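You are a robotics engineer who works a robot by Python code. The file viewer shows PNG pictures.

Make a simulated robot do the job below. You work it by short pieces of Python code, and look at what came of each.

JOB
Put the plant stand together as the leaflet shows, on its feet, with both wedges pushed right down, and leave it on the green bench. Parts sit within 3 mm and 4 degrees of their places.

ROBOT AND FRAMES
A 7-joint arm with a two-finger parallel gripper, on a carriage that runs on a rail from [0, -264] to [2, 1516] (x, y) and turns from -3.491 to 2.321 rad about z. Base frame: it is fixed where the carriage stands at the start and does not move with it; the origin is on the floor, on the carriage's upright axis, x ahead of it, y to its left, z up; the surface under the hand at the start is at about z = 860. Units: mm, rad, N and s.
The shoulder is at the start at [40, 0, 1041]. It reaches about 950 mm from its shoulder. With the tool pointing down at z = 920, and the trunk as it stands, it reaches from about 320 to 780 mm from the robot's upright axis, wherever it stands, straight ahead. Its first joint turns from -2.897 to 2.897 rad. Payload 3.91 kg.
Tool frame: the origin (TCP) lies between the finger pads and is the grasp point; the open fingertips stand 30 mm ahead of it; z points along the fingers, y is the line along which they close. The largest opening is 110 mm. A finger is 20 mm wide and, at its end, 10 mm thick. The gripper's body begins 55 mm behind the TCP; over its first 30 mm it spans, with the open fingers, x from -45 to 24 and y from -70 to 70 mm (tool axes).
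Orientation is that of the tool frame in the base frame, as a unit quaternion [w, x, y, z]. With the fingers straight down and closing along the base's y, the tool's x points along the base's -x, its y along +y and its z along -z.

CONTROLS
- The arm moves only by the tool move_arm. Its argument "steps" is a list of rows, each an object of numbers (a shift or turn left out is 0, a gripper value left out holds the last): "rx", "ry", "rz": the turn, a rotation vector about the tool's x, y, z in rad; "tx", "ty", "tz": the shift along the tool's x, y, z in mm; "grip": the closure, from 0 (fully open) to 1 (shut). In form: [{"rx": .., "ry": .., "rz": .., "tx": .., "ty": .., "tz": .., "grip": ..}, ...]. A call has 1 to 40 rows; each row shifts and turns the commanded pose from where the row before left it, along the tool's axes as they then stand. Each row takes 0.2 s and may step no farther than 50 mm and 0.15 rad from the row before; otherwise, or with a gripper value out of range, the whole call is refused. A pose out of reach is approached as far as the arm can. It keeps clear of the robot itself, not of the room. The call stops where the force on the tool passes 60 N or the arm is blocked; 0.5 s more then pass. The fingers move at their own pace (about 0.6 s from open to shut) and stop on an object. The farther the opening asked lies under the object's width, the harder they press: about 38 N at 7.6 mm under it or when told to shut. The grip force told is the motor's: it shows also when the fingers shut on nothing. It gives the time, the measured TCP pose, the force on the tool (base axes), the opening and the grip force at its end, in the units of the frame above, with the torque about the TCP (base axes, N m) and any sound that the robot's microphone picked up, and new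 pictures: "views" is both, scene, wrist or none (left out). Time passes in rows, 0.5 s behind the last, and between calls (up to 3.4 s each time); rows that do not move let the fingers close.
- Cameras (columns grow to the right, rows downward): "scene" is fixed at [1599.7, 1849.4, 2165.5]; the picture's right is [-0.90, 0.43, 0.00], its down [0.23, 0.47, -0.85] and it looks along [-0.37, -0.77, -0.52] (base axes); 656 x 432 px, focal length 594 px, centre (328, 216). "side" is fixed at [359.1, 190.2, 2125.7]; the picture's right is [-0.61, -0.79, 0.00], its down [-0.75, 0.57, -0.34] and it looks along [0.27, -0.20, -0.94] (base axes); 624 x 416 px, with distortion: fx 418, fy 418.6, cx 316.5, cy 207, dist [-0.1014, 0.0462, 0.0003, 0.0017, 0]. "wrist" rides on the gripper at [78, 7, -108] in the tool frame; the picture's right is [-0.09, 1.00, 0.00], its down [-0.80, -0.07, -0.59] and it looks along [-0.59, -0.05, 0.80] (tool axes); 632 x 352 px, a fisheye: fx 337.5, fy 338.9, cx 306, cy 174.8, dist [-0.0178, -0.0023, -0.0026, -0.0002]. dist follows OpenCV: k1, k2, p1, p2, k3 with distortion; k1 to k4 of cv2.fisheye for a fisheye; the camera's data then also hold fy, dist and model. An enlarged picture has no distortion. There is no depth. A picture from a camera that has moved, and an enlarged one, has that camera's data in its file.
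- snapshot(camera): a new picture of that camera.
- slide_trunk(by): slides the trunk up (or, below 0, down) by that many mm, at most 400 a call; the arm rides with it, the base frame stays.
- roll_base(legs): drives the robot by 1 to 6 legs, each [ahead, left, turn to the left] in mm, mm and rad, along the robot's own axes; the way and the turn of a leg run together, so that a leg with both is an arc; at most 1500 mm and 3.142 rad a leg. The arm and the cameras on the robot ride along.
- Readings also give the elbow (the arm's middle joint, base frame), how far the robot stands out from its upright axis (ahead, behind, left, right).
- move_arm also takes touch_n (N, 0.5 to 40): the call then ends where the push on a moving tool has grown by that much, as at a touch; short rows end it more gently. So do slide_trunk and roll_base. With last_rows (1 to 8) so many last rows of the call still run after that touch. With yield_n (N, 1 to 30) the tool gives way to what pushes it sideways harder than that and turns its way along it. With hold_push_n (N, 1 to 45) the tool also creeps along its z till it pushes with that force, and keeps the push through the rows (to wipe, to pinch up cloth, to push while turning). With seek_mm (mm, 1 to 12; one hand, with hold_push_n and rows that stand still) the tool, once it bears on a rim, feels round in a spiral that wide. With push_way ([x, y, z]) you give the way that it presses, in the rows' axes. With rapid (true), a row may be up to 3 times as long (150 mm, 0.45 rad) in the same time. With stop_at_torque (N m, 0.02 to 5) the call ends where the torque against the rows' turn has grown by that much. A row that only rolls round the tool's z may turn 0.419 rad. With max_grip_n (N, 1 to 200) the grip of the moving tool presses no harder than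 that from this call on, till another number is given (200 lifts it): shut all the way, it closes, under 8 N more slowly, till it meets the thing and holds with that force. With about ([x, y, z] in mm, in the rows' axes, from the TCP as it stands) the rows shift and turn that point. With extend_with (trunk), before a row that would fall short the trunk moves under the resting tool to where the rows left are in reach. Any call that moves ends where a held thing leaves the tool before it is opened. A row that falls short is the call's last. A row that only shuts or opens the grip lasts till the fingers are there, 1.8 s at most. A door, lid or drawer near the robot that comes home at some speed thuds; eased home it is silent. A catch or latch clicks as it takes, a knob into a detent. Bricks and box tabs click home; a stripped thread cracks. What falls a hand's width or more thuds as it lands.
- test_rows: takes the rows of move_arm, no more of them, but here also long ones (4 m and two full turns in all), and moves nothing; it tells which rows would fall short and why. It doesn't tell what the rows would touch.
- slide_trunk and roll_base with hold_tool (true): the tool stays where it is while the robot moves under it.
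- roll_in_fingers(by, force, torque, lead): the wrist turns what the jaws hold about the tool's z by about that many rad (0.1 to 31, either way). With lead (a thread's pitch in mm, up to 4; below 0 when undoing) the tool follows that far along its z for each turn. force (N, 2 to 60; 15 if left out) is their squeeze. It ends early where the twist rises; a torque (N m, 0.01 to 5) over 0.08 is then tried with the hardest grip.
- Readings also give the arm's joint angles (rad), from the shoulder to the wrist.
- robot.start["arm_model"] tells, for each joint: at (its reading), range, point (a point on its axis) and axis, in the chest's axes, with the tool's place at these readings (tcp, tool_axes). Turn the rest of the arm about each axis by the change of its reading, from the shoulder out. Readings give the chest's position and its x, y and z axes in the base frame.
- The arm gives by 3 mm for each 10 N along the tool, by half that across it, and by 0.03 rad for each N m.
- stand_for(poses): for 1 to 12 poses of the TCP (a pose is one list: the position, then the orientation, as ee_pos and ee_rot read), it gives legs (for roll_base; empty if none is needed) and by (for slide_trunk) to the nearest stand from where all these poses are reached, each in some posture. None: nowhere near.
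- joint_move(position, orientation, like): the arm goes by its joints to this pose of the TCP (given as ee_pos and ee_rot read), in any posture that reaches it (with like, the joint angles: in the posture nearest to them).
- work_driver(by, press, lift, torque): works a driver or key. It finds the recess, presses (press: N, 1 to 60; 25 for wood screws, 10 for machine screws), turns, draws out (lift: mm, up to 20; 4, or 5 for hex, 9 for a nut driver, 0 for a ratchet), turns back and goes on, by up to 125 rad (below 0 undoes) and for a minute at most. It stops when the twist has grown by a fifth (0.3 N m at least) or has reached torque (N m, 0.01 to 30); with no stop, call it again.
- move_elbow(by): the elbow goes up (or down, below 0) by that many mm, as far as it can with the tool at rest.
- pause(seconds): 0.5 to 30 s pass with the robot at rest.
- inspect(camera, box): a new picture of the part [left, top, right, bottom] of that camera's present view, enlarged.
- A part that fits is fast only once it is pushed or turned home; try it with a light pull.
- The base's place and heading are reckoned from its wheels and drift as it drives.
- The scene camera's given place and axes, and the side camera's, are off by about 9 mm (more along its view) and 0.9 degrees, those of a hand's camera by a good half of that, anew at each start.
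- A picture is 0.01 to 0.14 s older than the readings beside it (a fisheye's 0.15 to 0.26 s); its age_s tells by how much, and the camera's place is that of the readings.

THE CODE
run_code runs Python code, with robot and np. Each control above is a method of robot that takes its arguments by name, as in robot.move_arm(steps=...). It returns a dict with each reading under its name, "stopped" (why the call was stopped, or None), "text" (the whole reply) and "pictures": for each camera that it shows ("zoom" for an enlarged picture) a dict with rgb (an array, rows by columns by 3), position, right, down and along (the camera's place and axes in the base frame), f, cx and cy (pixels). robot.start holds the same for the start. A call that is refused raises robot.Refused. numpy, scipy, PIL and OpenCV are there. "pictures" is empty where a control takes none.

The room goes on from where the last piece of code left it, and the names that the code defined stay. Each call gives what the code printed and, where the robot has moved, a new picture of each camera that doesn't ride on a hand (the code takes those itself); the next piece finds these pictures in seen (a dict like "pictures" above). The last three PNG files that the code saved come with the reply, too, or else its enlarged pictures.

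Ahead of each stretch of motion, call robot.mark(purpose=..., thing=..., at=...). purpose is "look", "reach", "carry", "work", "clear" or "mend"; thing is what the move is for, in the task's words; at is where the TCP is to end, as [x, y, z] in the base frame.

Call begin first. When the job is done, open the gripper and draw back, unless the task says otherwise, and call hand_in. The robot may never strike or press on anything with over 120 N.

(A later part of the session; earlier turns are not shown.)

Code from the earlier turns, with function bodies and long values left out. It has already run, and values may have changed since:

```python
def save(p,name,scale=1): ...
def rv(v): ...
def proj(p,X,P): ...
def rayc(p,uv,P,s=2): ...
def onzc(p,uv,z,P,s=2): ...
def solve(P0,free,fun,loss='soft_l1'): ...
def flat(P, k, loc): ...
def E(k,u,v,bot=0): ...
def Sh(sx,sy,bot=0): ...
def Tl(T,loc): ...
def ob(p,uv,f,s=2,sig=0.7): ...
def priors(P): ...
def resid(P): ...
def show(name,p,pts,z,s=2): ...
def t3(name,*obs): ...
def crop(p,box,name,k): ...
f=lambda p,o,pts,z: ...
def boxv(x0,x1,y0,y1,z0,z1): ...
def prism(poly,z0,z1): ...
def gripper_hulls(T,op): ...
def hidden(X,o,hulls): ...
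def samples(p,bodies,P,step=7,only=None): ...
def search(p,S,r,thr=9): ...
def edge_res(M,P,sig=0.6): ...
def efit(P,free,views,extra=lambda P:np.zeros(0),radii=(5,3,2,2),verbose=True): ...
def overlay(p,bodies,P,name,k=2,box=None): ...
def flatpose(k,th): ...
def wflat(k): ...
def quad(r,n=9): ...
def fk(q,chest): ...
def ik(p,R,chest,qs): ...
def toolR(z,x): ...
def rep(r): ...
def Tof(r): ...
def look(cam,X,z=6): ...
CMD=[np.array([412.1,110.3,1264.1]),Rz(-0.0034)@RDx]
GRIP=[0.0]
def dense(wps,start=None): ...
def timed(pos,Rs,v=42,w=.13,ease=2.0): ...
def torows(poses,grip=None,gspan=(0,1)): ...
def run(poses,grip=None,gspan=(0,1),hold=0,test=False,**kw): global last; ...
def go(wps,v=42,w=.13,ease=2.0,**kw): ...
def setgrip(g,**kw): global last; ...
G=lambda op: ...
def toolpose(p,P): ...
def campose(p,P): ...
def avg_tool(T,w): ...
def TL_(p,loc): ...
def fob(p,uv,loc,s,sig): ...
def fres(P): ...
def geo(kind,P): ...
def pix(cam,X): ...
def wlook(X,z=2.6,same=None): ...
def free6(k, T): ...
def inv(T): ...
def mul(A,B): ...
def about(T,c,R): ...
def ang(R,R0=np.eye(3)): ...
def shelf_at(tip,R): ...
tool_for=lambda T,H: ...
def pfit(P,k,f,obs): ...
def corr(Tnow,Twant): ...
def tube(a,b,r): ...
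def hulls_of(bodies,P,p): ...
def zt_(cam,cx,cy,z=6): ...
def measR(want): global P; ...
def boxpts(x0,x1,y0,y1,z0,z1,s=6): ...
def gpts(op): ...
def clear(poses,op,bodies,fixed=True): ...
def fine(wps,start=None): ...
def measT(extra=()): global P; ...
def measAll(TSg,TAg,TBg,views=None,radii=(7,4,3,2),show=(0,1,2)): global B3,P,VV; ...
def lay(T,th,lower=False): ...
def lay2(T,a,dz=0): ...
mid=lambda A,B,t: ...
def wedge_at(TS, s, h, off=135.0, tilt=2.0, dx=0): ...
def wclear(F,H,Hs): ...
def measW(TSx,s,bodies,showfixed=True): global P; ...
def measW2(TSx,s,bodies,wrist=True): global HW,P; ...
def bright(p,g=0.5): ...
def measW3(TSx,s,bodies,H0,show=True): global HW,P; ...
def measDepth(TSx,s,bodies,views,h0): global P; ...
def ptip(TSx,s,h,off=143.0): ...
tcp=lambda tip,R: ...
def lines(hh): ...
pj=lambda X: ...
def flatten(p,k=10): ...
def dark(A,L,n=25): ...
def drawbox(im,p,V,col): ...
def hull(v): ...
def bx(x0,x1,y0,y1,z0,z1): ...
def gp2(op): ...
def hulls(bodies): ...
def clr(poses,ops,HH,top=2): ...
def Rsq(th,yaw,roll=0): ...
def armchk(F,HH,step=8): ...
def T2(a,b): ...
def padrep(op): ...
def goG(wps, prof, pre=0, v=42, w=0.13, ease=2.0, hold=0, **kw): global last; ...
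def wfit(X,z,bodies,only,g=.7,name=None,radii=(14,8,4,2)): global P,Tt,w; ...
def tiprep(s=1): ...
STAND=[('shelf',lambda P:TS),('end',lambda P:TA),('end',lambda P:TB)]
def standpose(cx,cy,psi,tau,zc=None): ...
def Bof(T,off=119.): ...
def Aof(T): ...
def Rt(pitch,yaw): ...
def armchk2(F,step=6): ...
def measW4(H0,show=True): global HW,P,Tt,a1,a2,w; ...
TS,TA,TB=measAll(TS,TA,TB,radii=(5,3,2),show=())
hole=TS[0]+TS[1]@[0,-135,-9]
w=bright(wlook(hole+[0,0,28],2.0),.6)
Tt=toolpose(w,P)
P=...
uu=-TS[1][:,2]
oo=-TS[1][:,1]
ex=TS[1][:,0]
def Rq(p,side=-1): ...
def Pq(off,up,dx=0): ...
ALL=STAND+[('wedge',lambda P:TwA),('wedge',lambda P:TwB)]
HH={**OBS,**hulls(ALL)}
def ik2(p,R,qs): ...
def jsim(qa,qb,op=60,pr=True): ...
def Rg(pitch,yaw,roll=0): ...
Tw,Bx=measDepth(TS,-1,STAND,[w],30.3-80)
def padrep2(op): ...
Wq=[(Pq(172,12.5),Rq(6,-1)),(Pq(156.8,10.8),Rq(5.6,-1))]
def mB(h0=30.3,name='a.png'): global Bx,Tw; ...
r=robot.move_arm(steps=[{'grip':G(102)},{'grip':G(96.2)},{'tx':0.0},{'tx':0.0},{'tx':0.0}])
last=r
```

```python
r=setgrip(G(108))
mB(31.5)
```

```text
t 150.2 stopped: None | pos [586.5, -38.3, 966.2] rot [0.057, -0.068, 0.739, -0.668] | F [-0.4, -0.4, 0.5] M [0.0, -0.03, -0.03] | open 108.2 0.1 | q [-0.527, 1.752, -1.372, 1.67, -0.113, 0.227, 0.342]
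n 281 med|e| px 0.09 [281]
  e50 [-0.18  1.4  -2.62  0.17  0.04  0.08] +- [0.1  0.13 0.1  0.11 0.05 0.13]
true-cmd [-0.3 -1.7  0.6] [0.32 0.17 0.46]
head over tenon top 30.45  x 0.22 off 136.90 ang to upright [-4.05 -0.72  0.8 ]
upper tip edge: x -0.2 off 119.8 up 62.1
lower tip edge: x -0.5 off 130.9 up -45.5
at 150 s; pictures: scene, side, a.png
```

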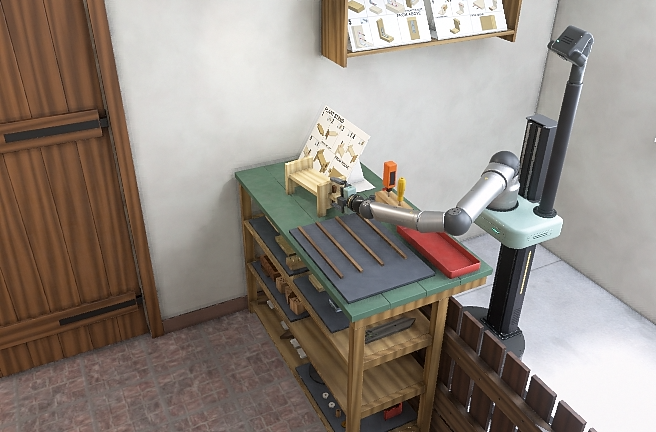

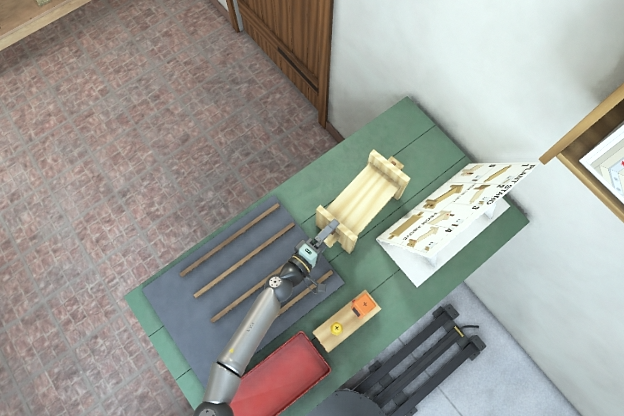

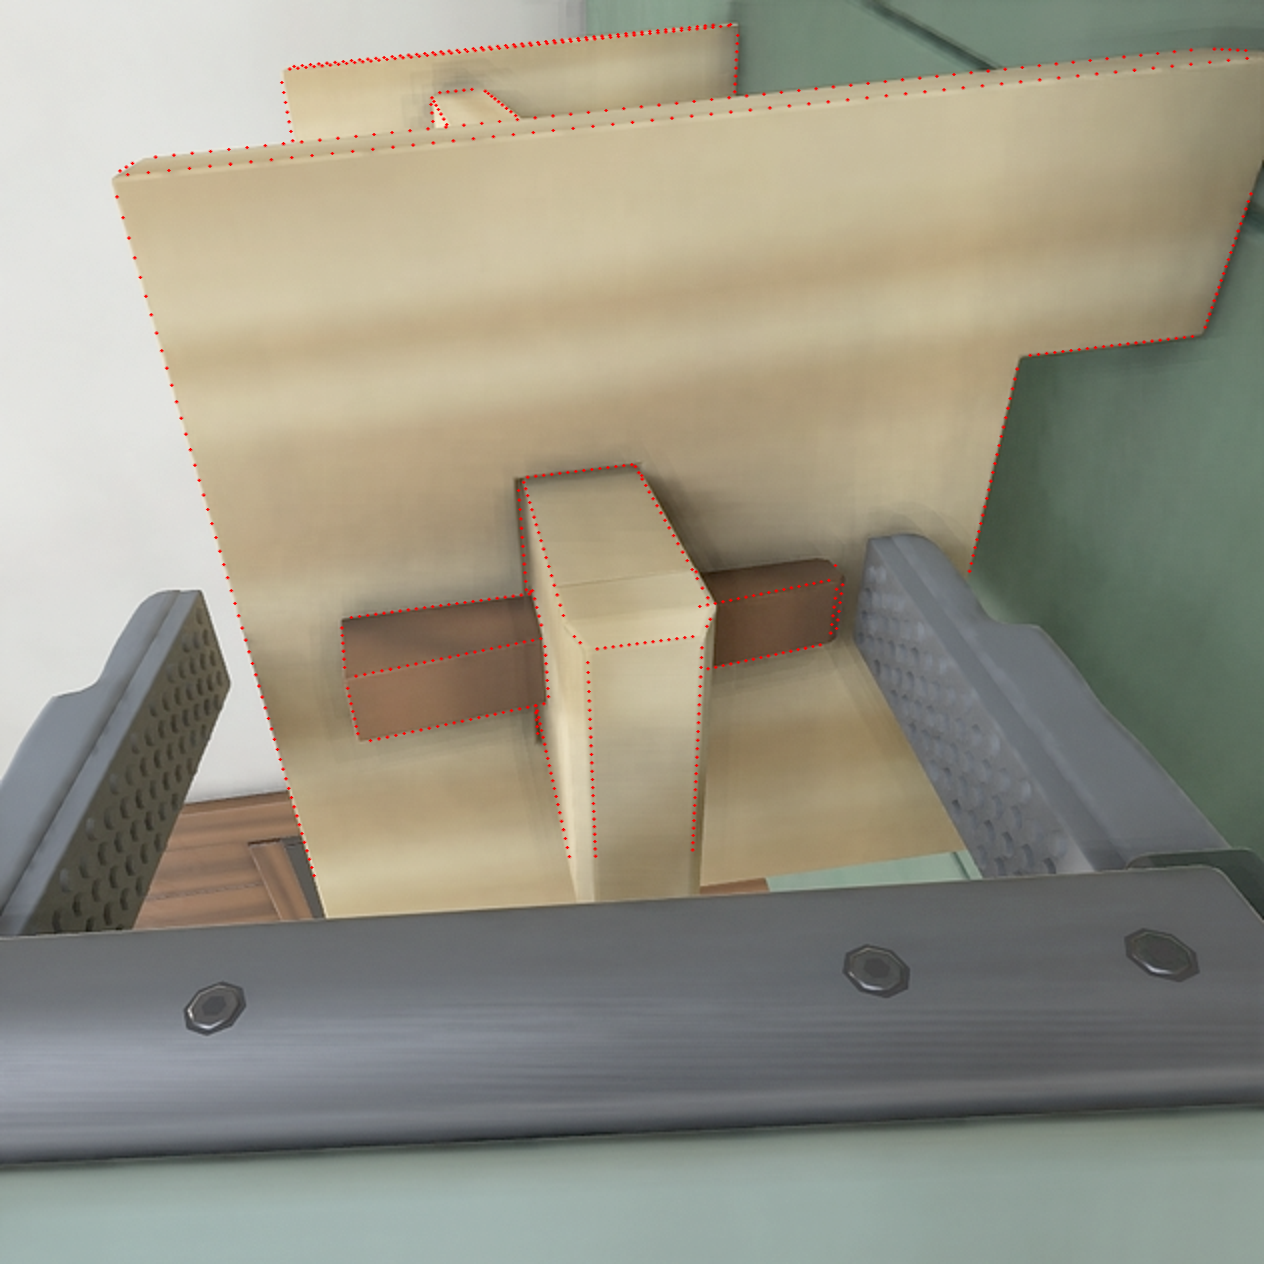

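```python
CMD[0]=Tt[0].copy()
robot.mark(purpose='work',thing='second wedge',at=[float(x) for x in Pq(170.3,16.5).round(0)])
ps=[(Pq(o_,u_),CMD[1]) for o_,u_ in ((158,12),(163,13.5),(168,15.5),(170.6,16.5),(170.6,16.5),(170.6,16.5))]
r=run(ps,grip=G(62),gspan=(.55,.9))
mB(30.4)
```

```text
t 151.4 stopped: None | pos [583.9, -20.9, 969.4] rot [0.059, -0.068, 0.74, -0.667] | F [0.4, 0.1, -0.9] M [-0.01, 0.0, -0.02] | open 62.1 0.2 | q [-0.569, 1.738, -1.365, 1.702, -0.115, 0.236, 0.339]
  meas-cmd [-0.6  0.2  1.2] [0.31 0.02 0.4 ] deg
n 335 med|e| px 0.1 [335]
  e51 [-0.17  0.33 -1.91  0.17  0.17  0.03] +- [0.1  0.12 0.1  0.08 0.05 0.09]
true-cmd [-0.5  0.8 -0.5] [0.4  0.21 0.5 ]
head over tenon top 30.67  x 0.11 off 137.10 ang to upright [-3.52 -0.65  0.29]
upper tip edge: x 0.0 off 138.3 up 43.7
lower tip edge: x -0.2 off 144.9 up -18.0
at 151 s; pictures: scene, side, a.png
```

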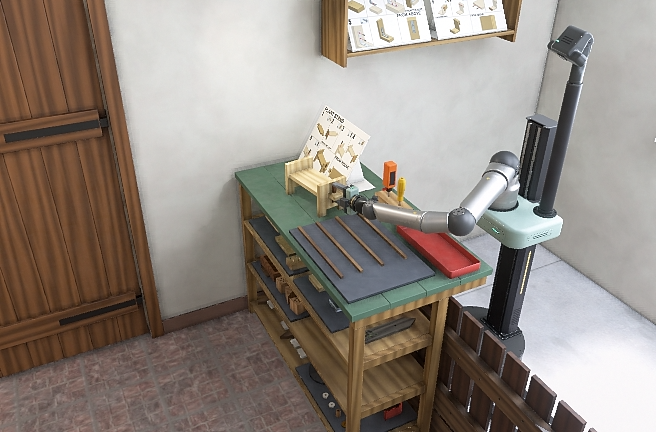

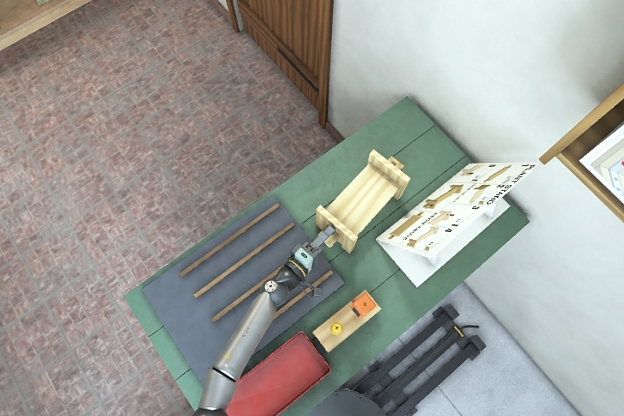

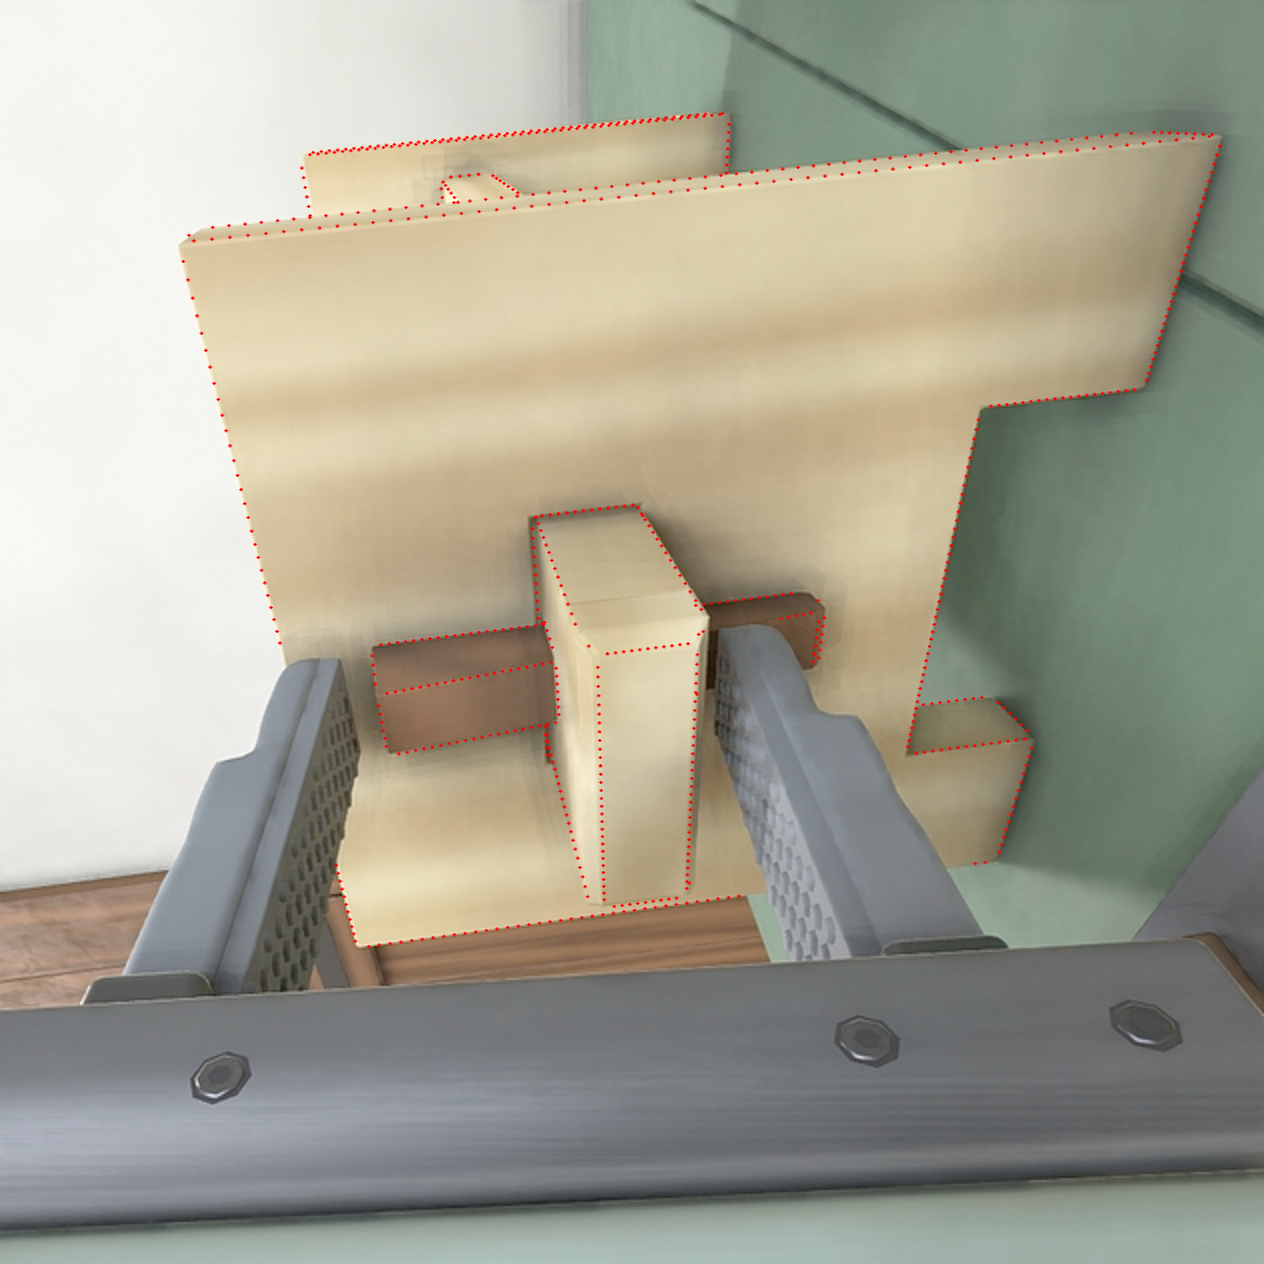

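```python
r=robot.move_arm(steps=[{'grip':G(56)},{'grip':G(51.5)},{'grip':G(47.3)},{'tx':0.0},{'tx':0.0},{'tx':0.0}]); last=r; rep(r); GRIP[0]=G(47.3); print(r.get('mean force'))
mB(29.3)
```

```text
t 153.0 stopped: None | pos [583.8, -20.6, 969.9] rot [0.057, -0.066, 0.737, -0.67] | F [0.1, 0.5, 2.5] M [-0.22, -0.05, 0.02] | open 49.0 5.7 | q [-0.569, 1.745, -1.37, 1.7, -0.113, 0.244, 0.344]
[-0.19, 0.38, 1.59]
n 317 med|e| px 0.08 [317]
  e52 [-0.48  0.93 -2.49 -0.29  0.02  0.04] +- [0.09 0.13 0.1  0.08 0.05 0.08]
true-cmd [-0.7  1.5 -0.5] [-0.48 -0.07  0.2 ]
head over tenon top 30.35  x 0.11 off 137.26 ang to upright [-3.28 -0.37  0.4 ]
upper tip edge: x -0.3 off 140.2 up 37.7
lower tip edge: x -0.4 off 144.5 up -11.1
at 153 s; pictures: scene, side, a.png
```

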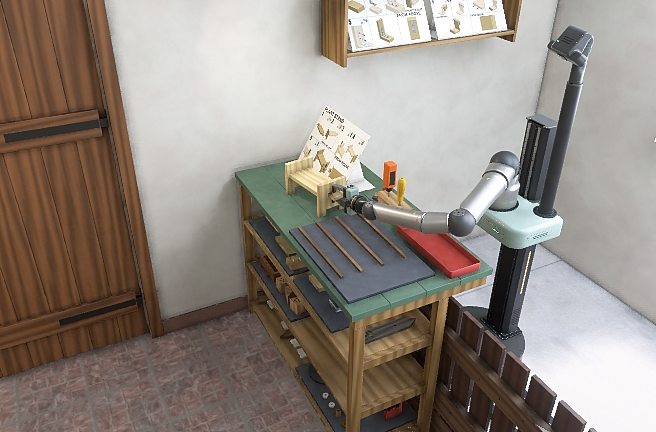

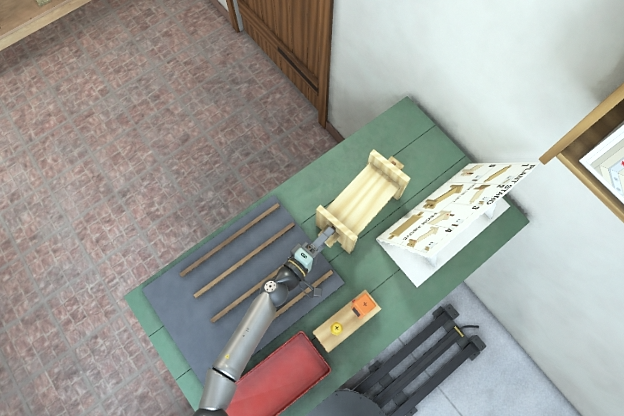

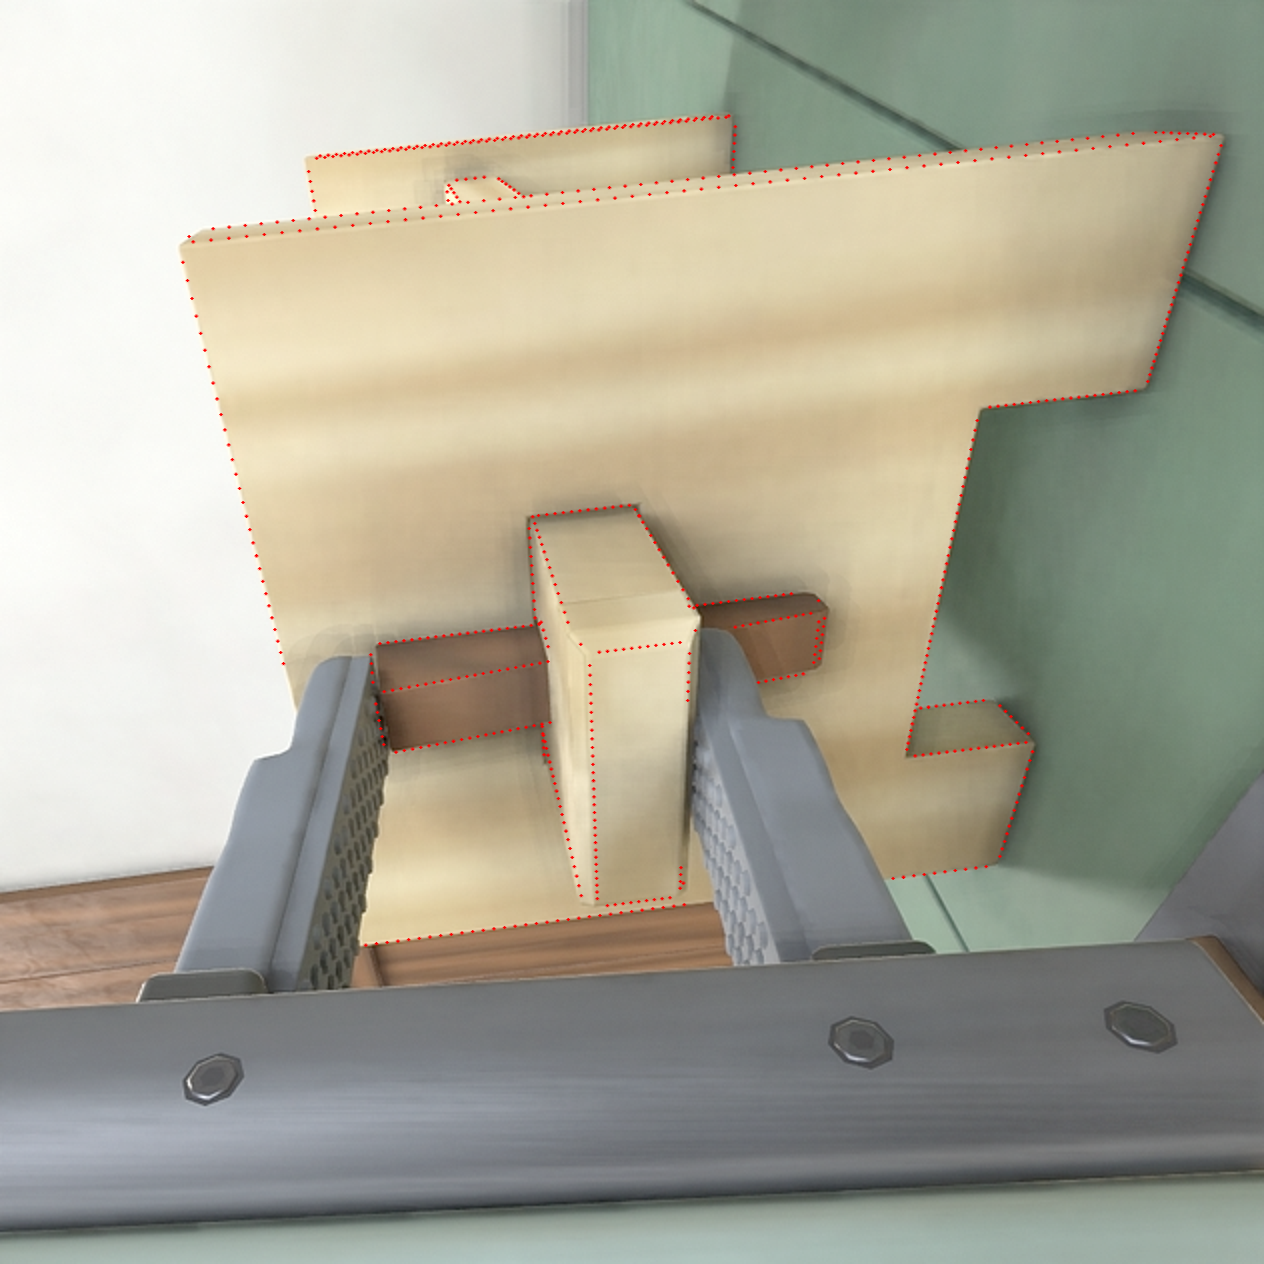

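```python
def mB2(h0,name='a.png',z=3.0):
    global P,Tw,Bx,w,Tt,TSq
    w=bright(wlook(hole+[0,0,-5],1.7),.7); ep=w['ep']; wz=bright(wlook(hole+[0,0,-9],z,same=w),.7)
    P['dz']=np.zeros(1); P['dW']=np.zeros(6)
    fS=lambda P:about(TS,TA[0],rv(ex*P['dz'][0]/238.))
    W0=wedge_at(TS,-1,h0-80,off=132.1,tilt=3.5); fW=free6('dW',W0)
    Bq=[('shelf',fS),('end',lambda P:TA),('end',lambda P:TB),('wedge',fW)]
    P=efit(P,[ep],[(w,Bq,[2])],lambda P:quad(P[ep]/[3,3,3,.4,.4,.4]),radii=(14,8,4,2),verbose=False)
    P=efit(P,[ep,'dz','dW'],[(w,Bq,[0,2,3]),(wz,Bq,[0,3])],lambda P:np.r_[quad(P[ep]/[3,3,3,.4,.4,.4]),P['dz']/2,quad(P['dW']/[.4,.5,6,1,1,1])],radii=(6,4,3,2),verbose=False)
    Tt=toolpose(w,P); TSq=fS(P); Tw=fW(P); hl=mul(inv(TSq),Tw)[0]; tl=mul(inv(TSq),(Tw[0]-Tw[1][:,0]*P['WL'],Tw[1]))[0]
    print('shelf raised %.2f | head over tenon %.2f x %.2f off %.2f'%(P['dz'][0],-hl[2]-8.7,hl[0],-hl[1]),'ang',ang(Tw[1],wedge_at(TSq,-1,0,tilt=0)[1]))
    overlay(wz,Bq,P,name)
mB2(30.0)
```

```text
shelf raised 0.55 | head over tenon 28.96 x 0.34 off 136.86 ang [-3.64 -0.56  0.91]
at 153 s; pictures: a.png
```

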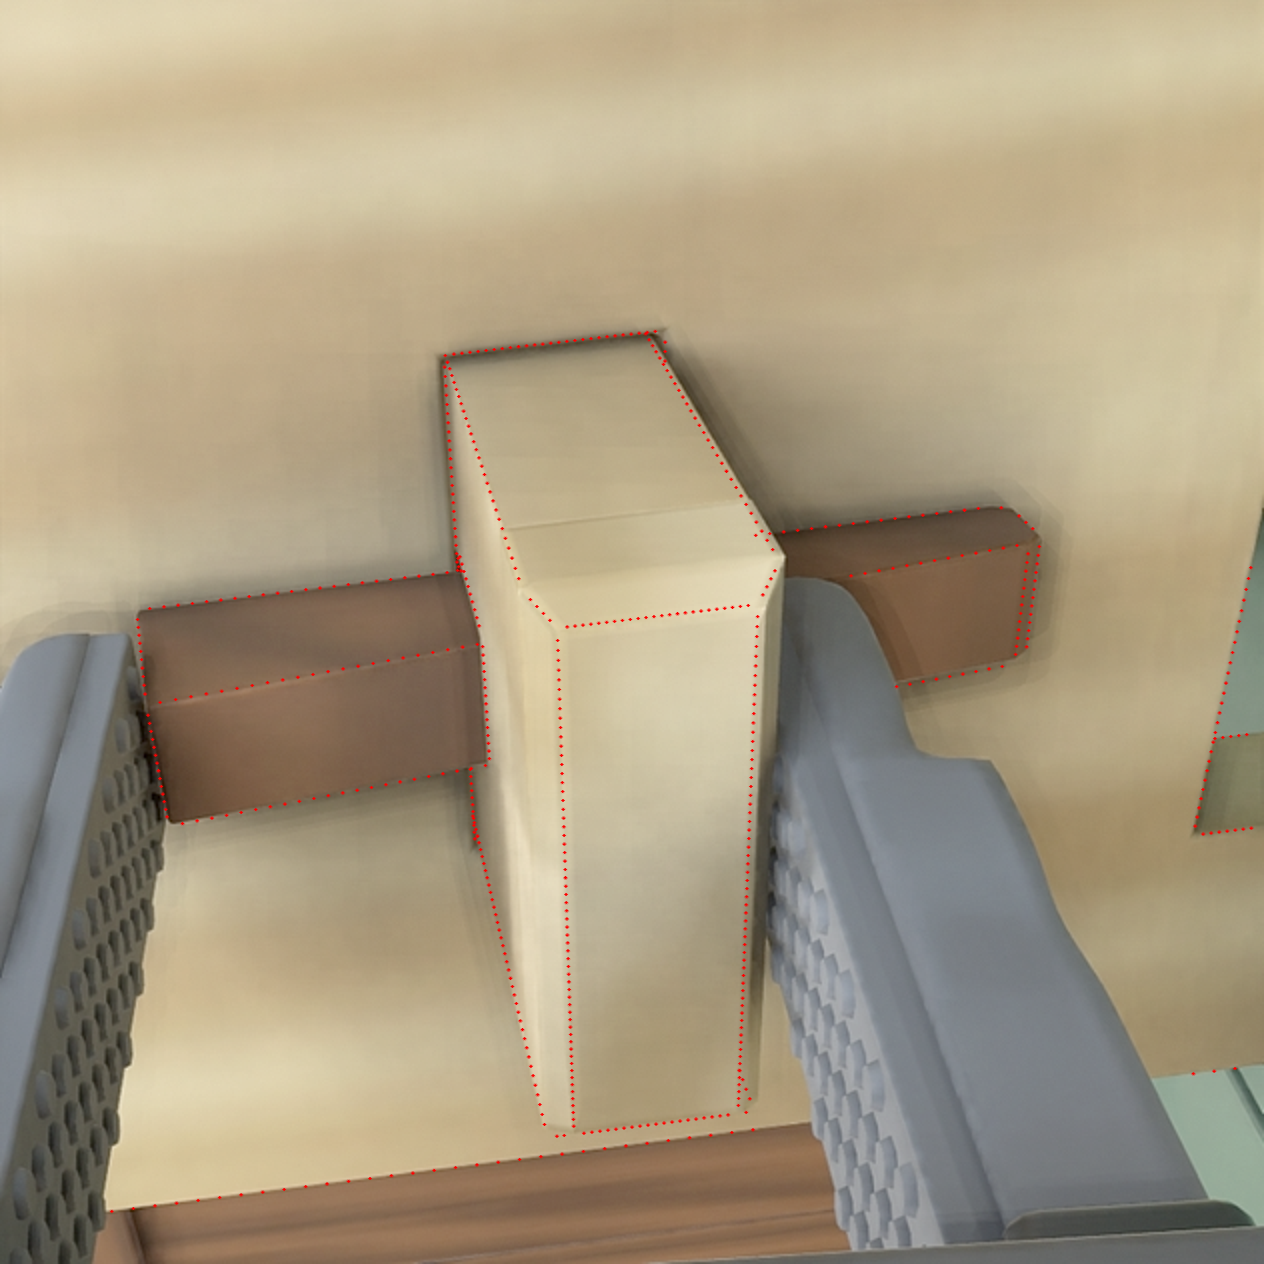

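```python
robot.mark(purpose='clear',thing='second wedge',at=[float(x) for x in Pq(215,21).round(0)])
r=setgrip(G(66))
mB2(29.2)
# wall cupboard's lower front edge, for the next move
sc=look('scene',np.array([400,-520,1400]),2); save(sc,'b.png',2)
```

```text
t 153.6 stopped: None | pos [584.9, -19.9, 969.5] rot [0.058, -0.065, 0.735, -0.672] | F [-0.2, 0.5, -0.4] M [0.02, 0.01, -0.02] | open 65.9 0.0 | q [-0.571, 1.749, -1.37, 1.698, -0.112, 0.244, 0.346]
shelf raised 0.07 | head over tenon 29.44 x 0.23 off 136.84 ang [-3.49 -0.56  0.96]
at 154 s; pictures: scene, side, a.png, b.png
```

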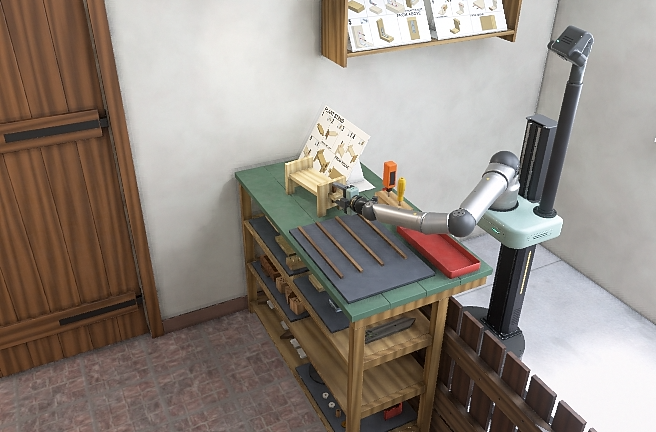

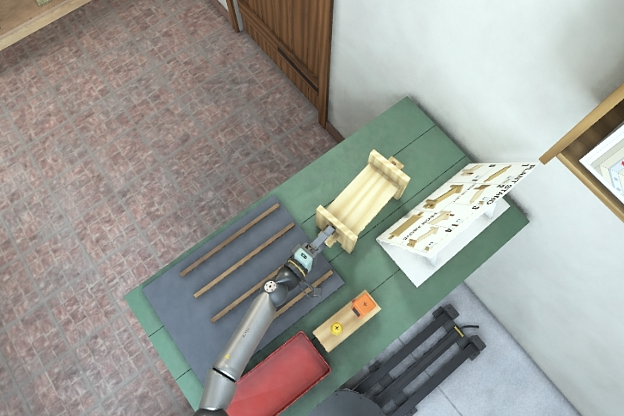

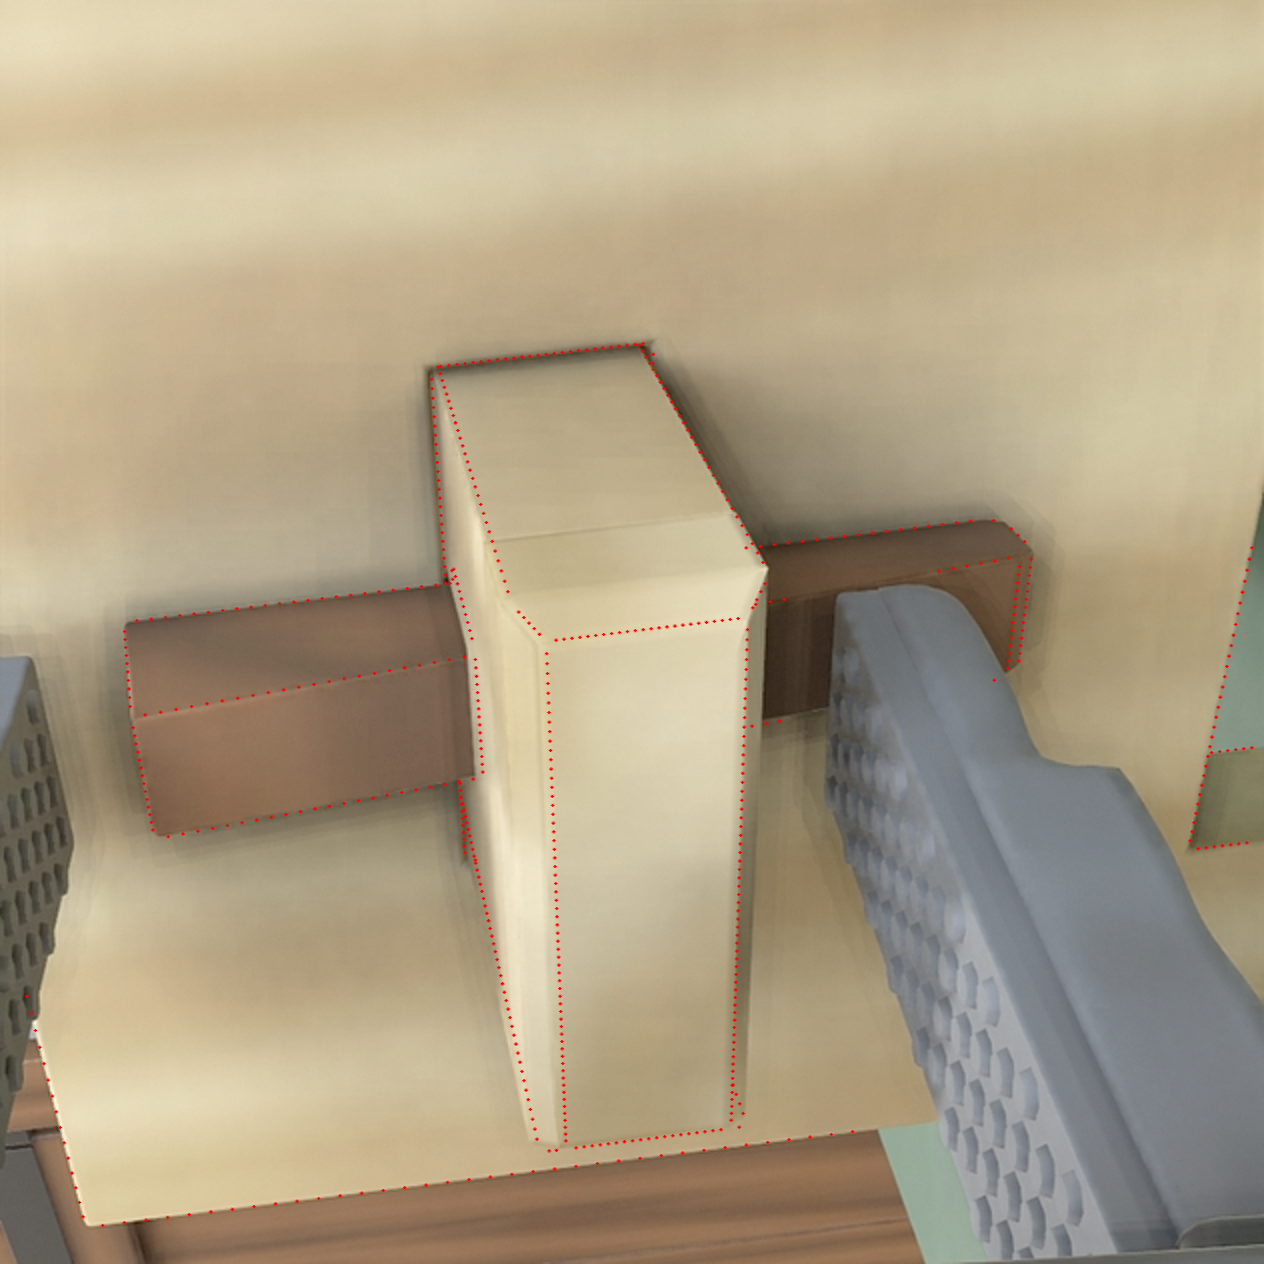

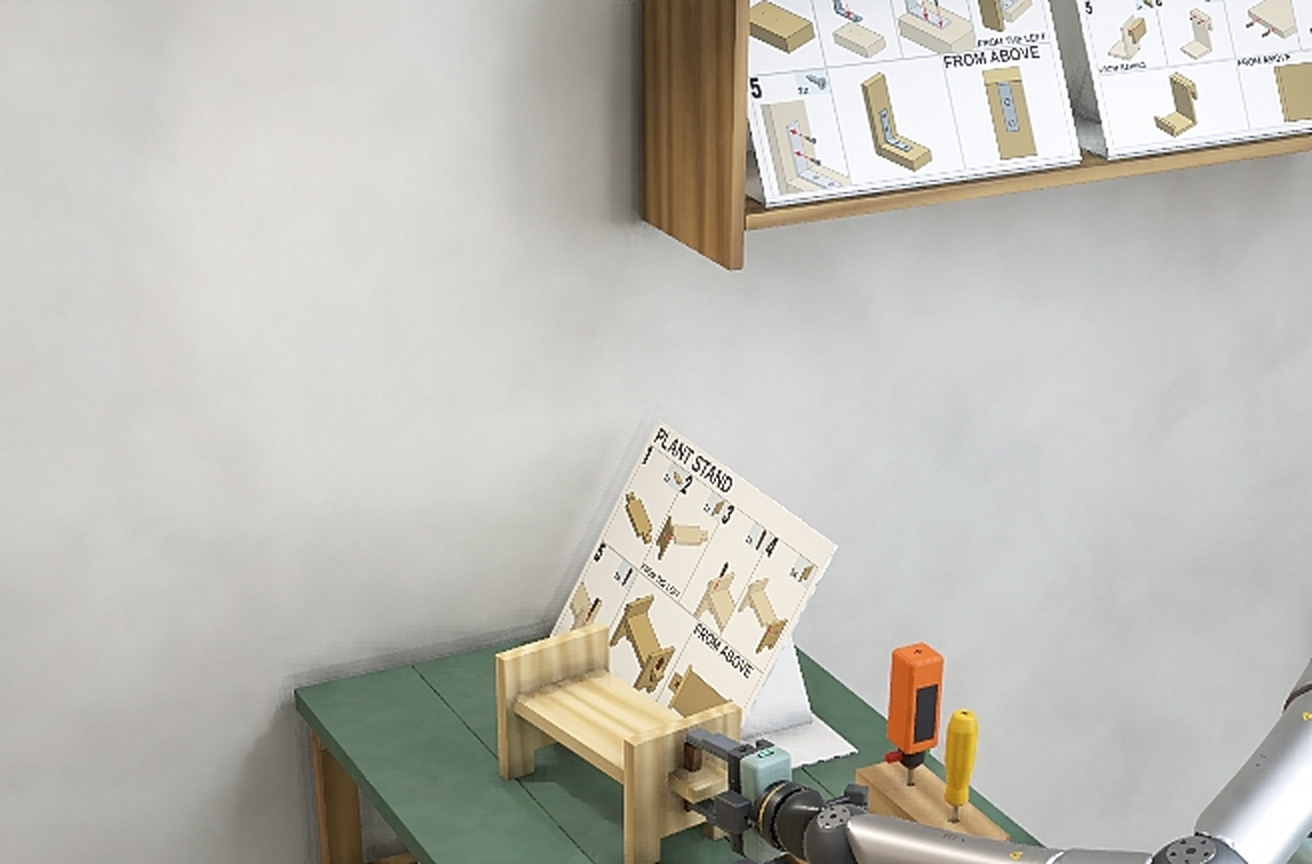

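```python
padrep2(last['opening'])
Tn=(Tt[0].copy(),Tt[1].copy()); CMD[0]=Tt[0].copy()
l=(Tt[0]+Tt[1]@[0,-last['opening']/2,30]-TS[0])@TS[1]; gap=-l[2]-(8.7+29.3); dof=138.8+l[1]; print('gap',gap,'doff',dof)
robot.mark(purpose='work',thing='second wedge',at=[float(x) for x in (CMD[0]-uu*(gap+1)).round(0)])
ps=[(CMD[0]-uu*z+oo*dof*min(1,z/gap),CMD[1]) for z in (gap*.4,gap*.8,gap+.5,gap+2,gap+3.2)]
r=run(ps,hold=3); print(r['mean force'])
mB2(29.0); padrep2(last['opening'])
```

```text
upper tip edge: x 0.0 off 139.6 up 44.9
lower tip edge: x -0.0 off 145.4 up -20.7
gap 6.900468966874257 doff -0.8217811838301259
t 155.3 stopped: None | pos [584.3, -22.3, 962.2] rot [0.059, -0.065, 0.735, -0.672] | F [0.2, 0.8, 4.5] M [-0.09, -0.01, -0.02] | open 66.5 2.1 | q [-0.565, 1.77, -1.368, 1.686, -0.105, 0.25, 0.358]
  meas-cmd [ 0.1 -2.1  5.9] [-0.47 -0.28  0.16] deg
[-0.34, 0.44, 3.91]
shelf raised 0.00 | head over tenon 29.46 x 0.30 off 136.72 ang [-3.45 -0.55  1.01]
upper tip edge: x -0.4 off 137.6 up 38.0
lower tip edge: x -0.4 off 143.3 up -28.3
at 155 s; pictures: scene, side, a.png
```

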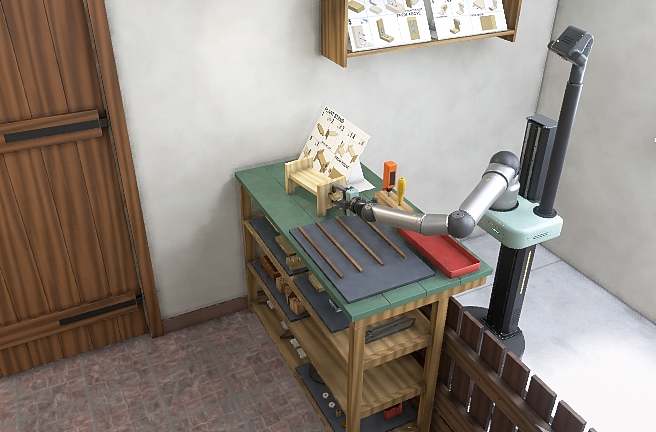

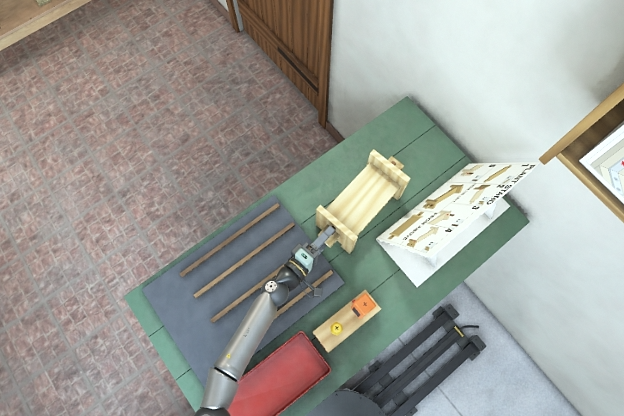

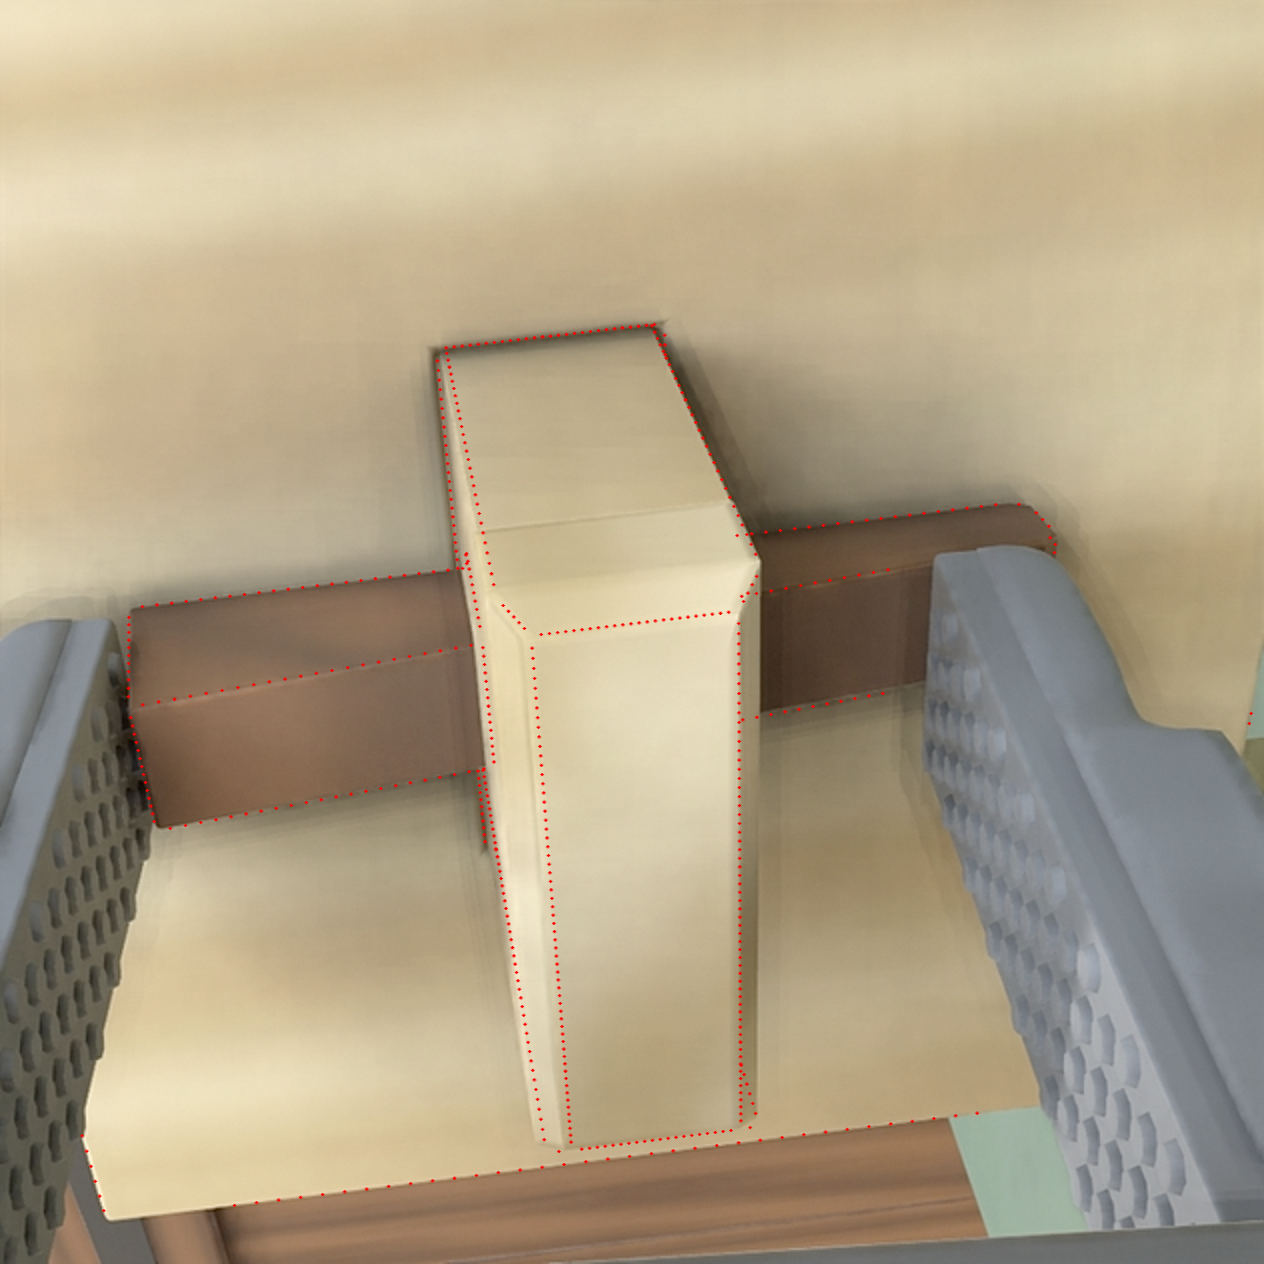

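```python
ps=[(CMD[0]-uu*z,CMD[1]) for z in (1.3,2.5,3.5)]
r=run(ps,hold=3); print(r['mean force'])
mB2(29.0); padrep2(last['opening'])
```

```text
t 156.6 stopped: None | pos [584.7, -22.2, 959.4] rot [0.058, -0.065, 0.734, -0.673] | F [0.8, 0.3, 8.5] M [-0.27, -0.06, 0.0] | open 67.0 4.2 | q [-0.565, 1.773, -1.367, 1.681, -0.105, 0.257, 0.36]
  meas-cmd [ 0.5 -2.   6.6] [-0.64 -0.21  0.08] deg
[-0.22, 0.39, 8.67]
shelf raised -0.52 | head over tenon 29.28 x 0.28 off 136.65 ang [-3.32 -0.54  0.94]
upper tip edge: x 0.0 off 138.2 up 36.9
lower tip edge: x -0.0 off 143.9 up -29.8
at 157 s; pictures: scene, side, a.png
```

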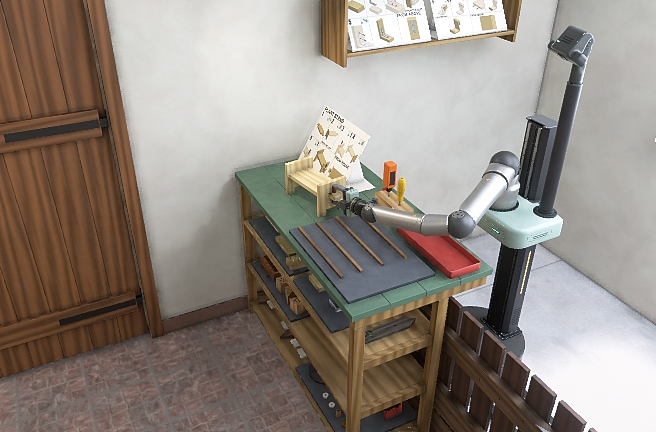

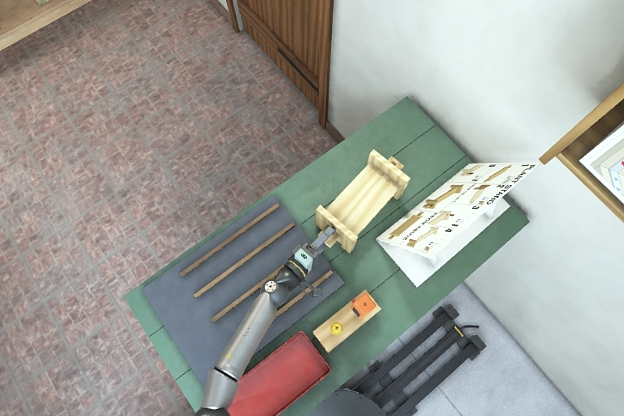

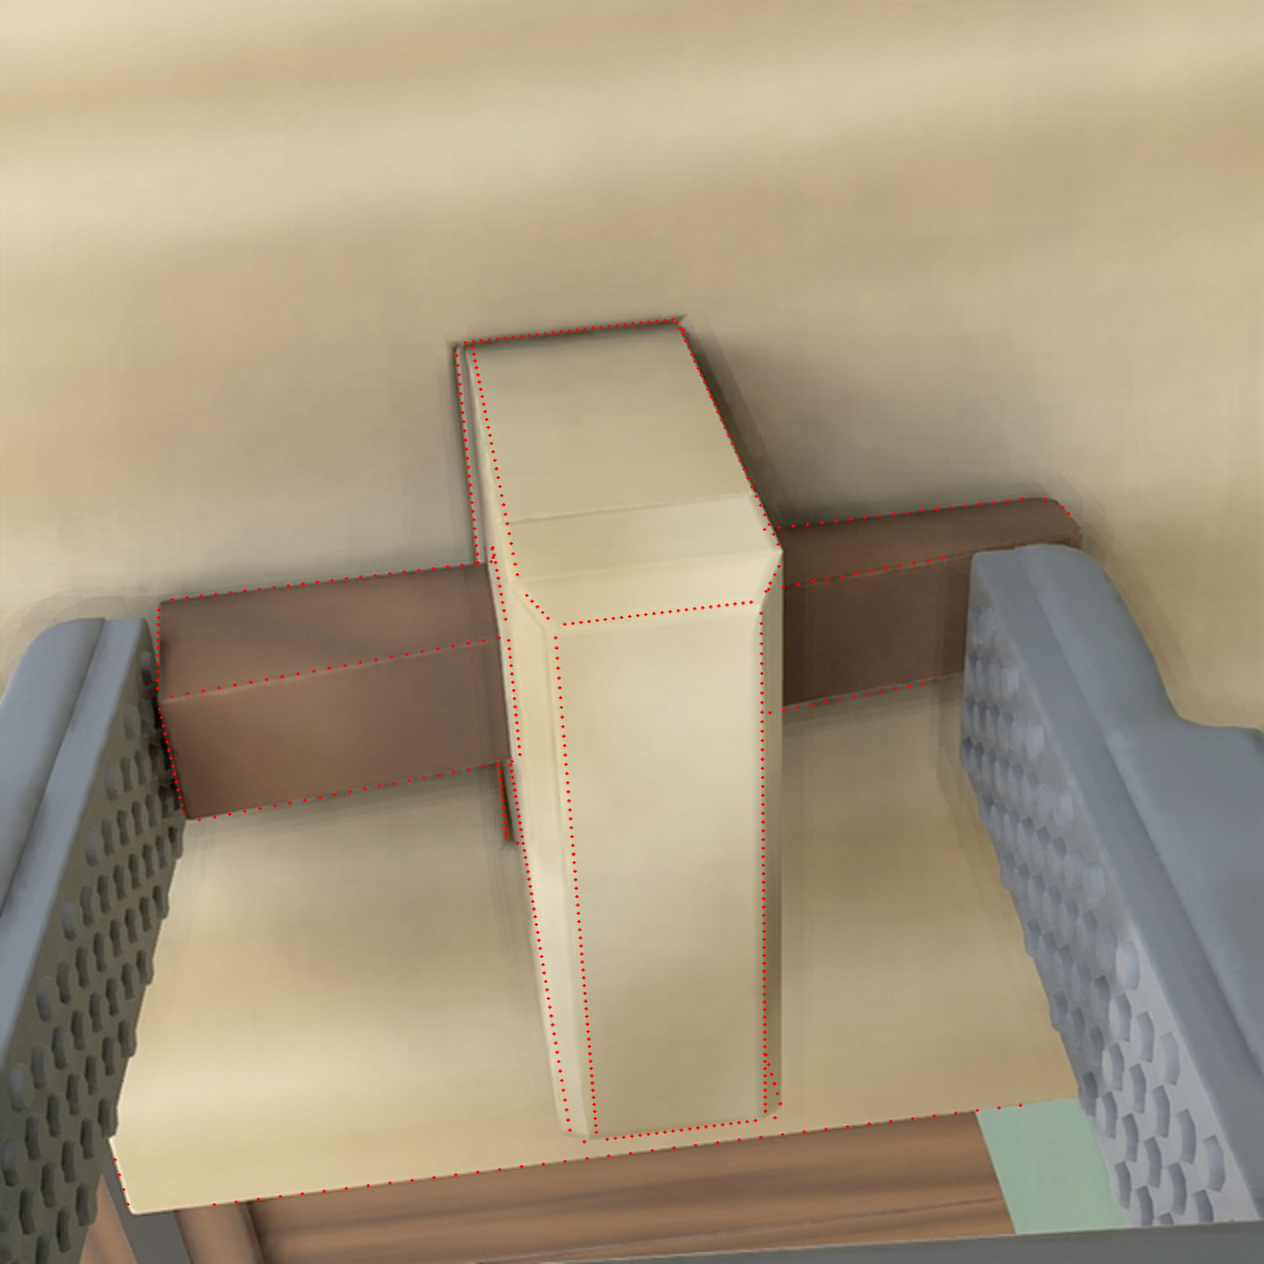

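```python
ps=[(CMD[0]-uu*z,CMD[1]) for z in (1.5,2.8)]
r=run(ps,hold=3); print(r['mean force'])
mB2(29.0); padrep2(last['opening'])
s_=look('side',np.array([330,-500,1500]),2); save(s_,'b.png',2)
```

```text
t 157.7 stopped: None | pos [584.5, -22.5, 960.1] rot [0.059, -0.065, 0.732, -0.676] | F [-0.6, 1.8, 12.8] M [-0.44, -0.07, -0.01] | open 67.5 5.7 | q [-0.565, 1.782, -1.37, 1.679, -0.103, 0.26, 0.365]
  meas-cmd [ 0.4 -2.3 10.1] [-1.04 -0.33  0.15] deg
[-0.19, 0.22, 13.23]
shelf raised 0.15 | head over tenon 28.89 x 0.16 off 136.61 ang [-3.94 -0.79  1.12]
upper tip edge: x -0.4 off 137.7 up 36.6
lower tip edge: x -0.6 off 143.8 up -30.7
at 158 s; pictures: scene, side, a.png, b.png
```

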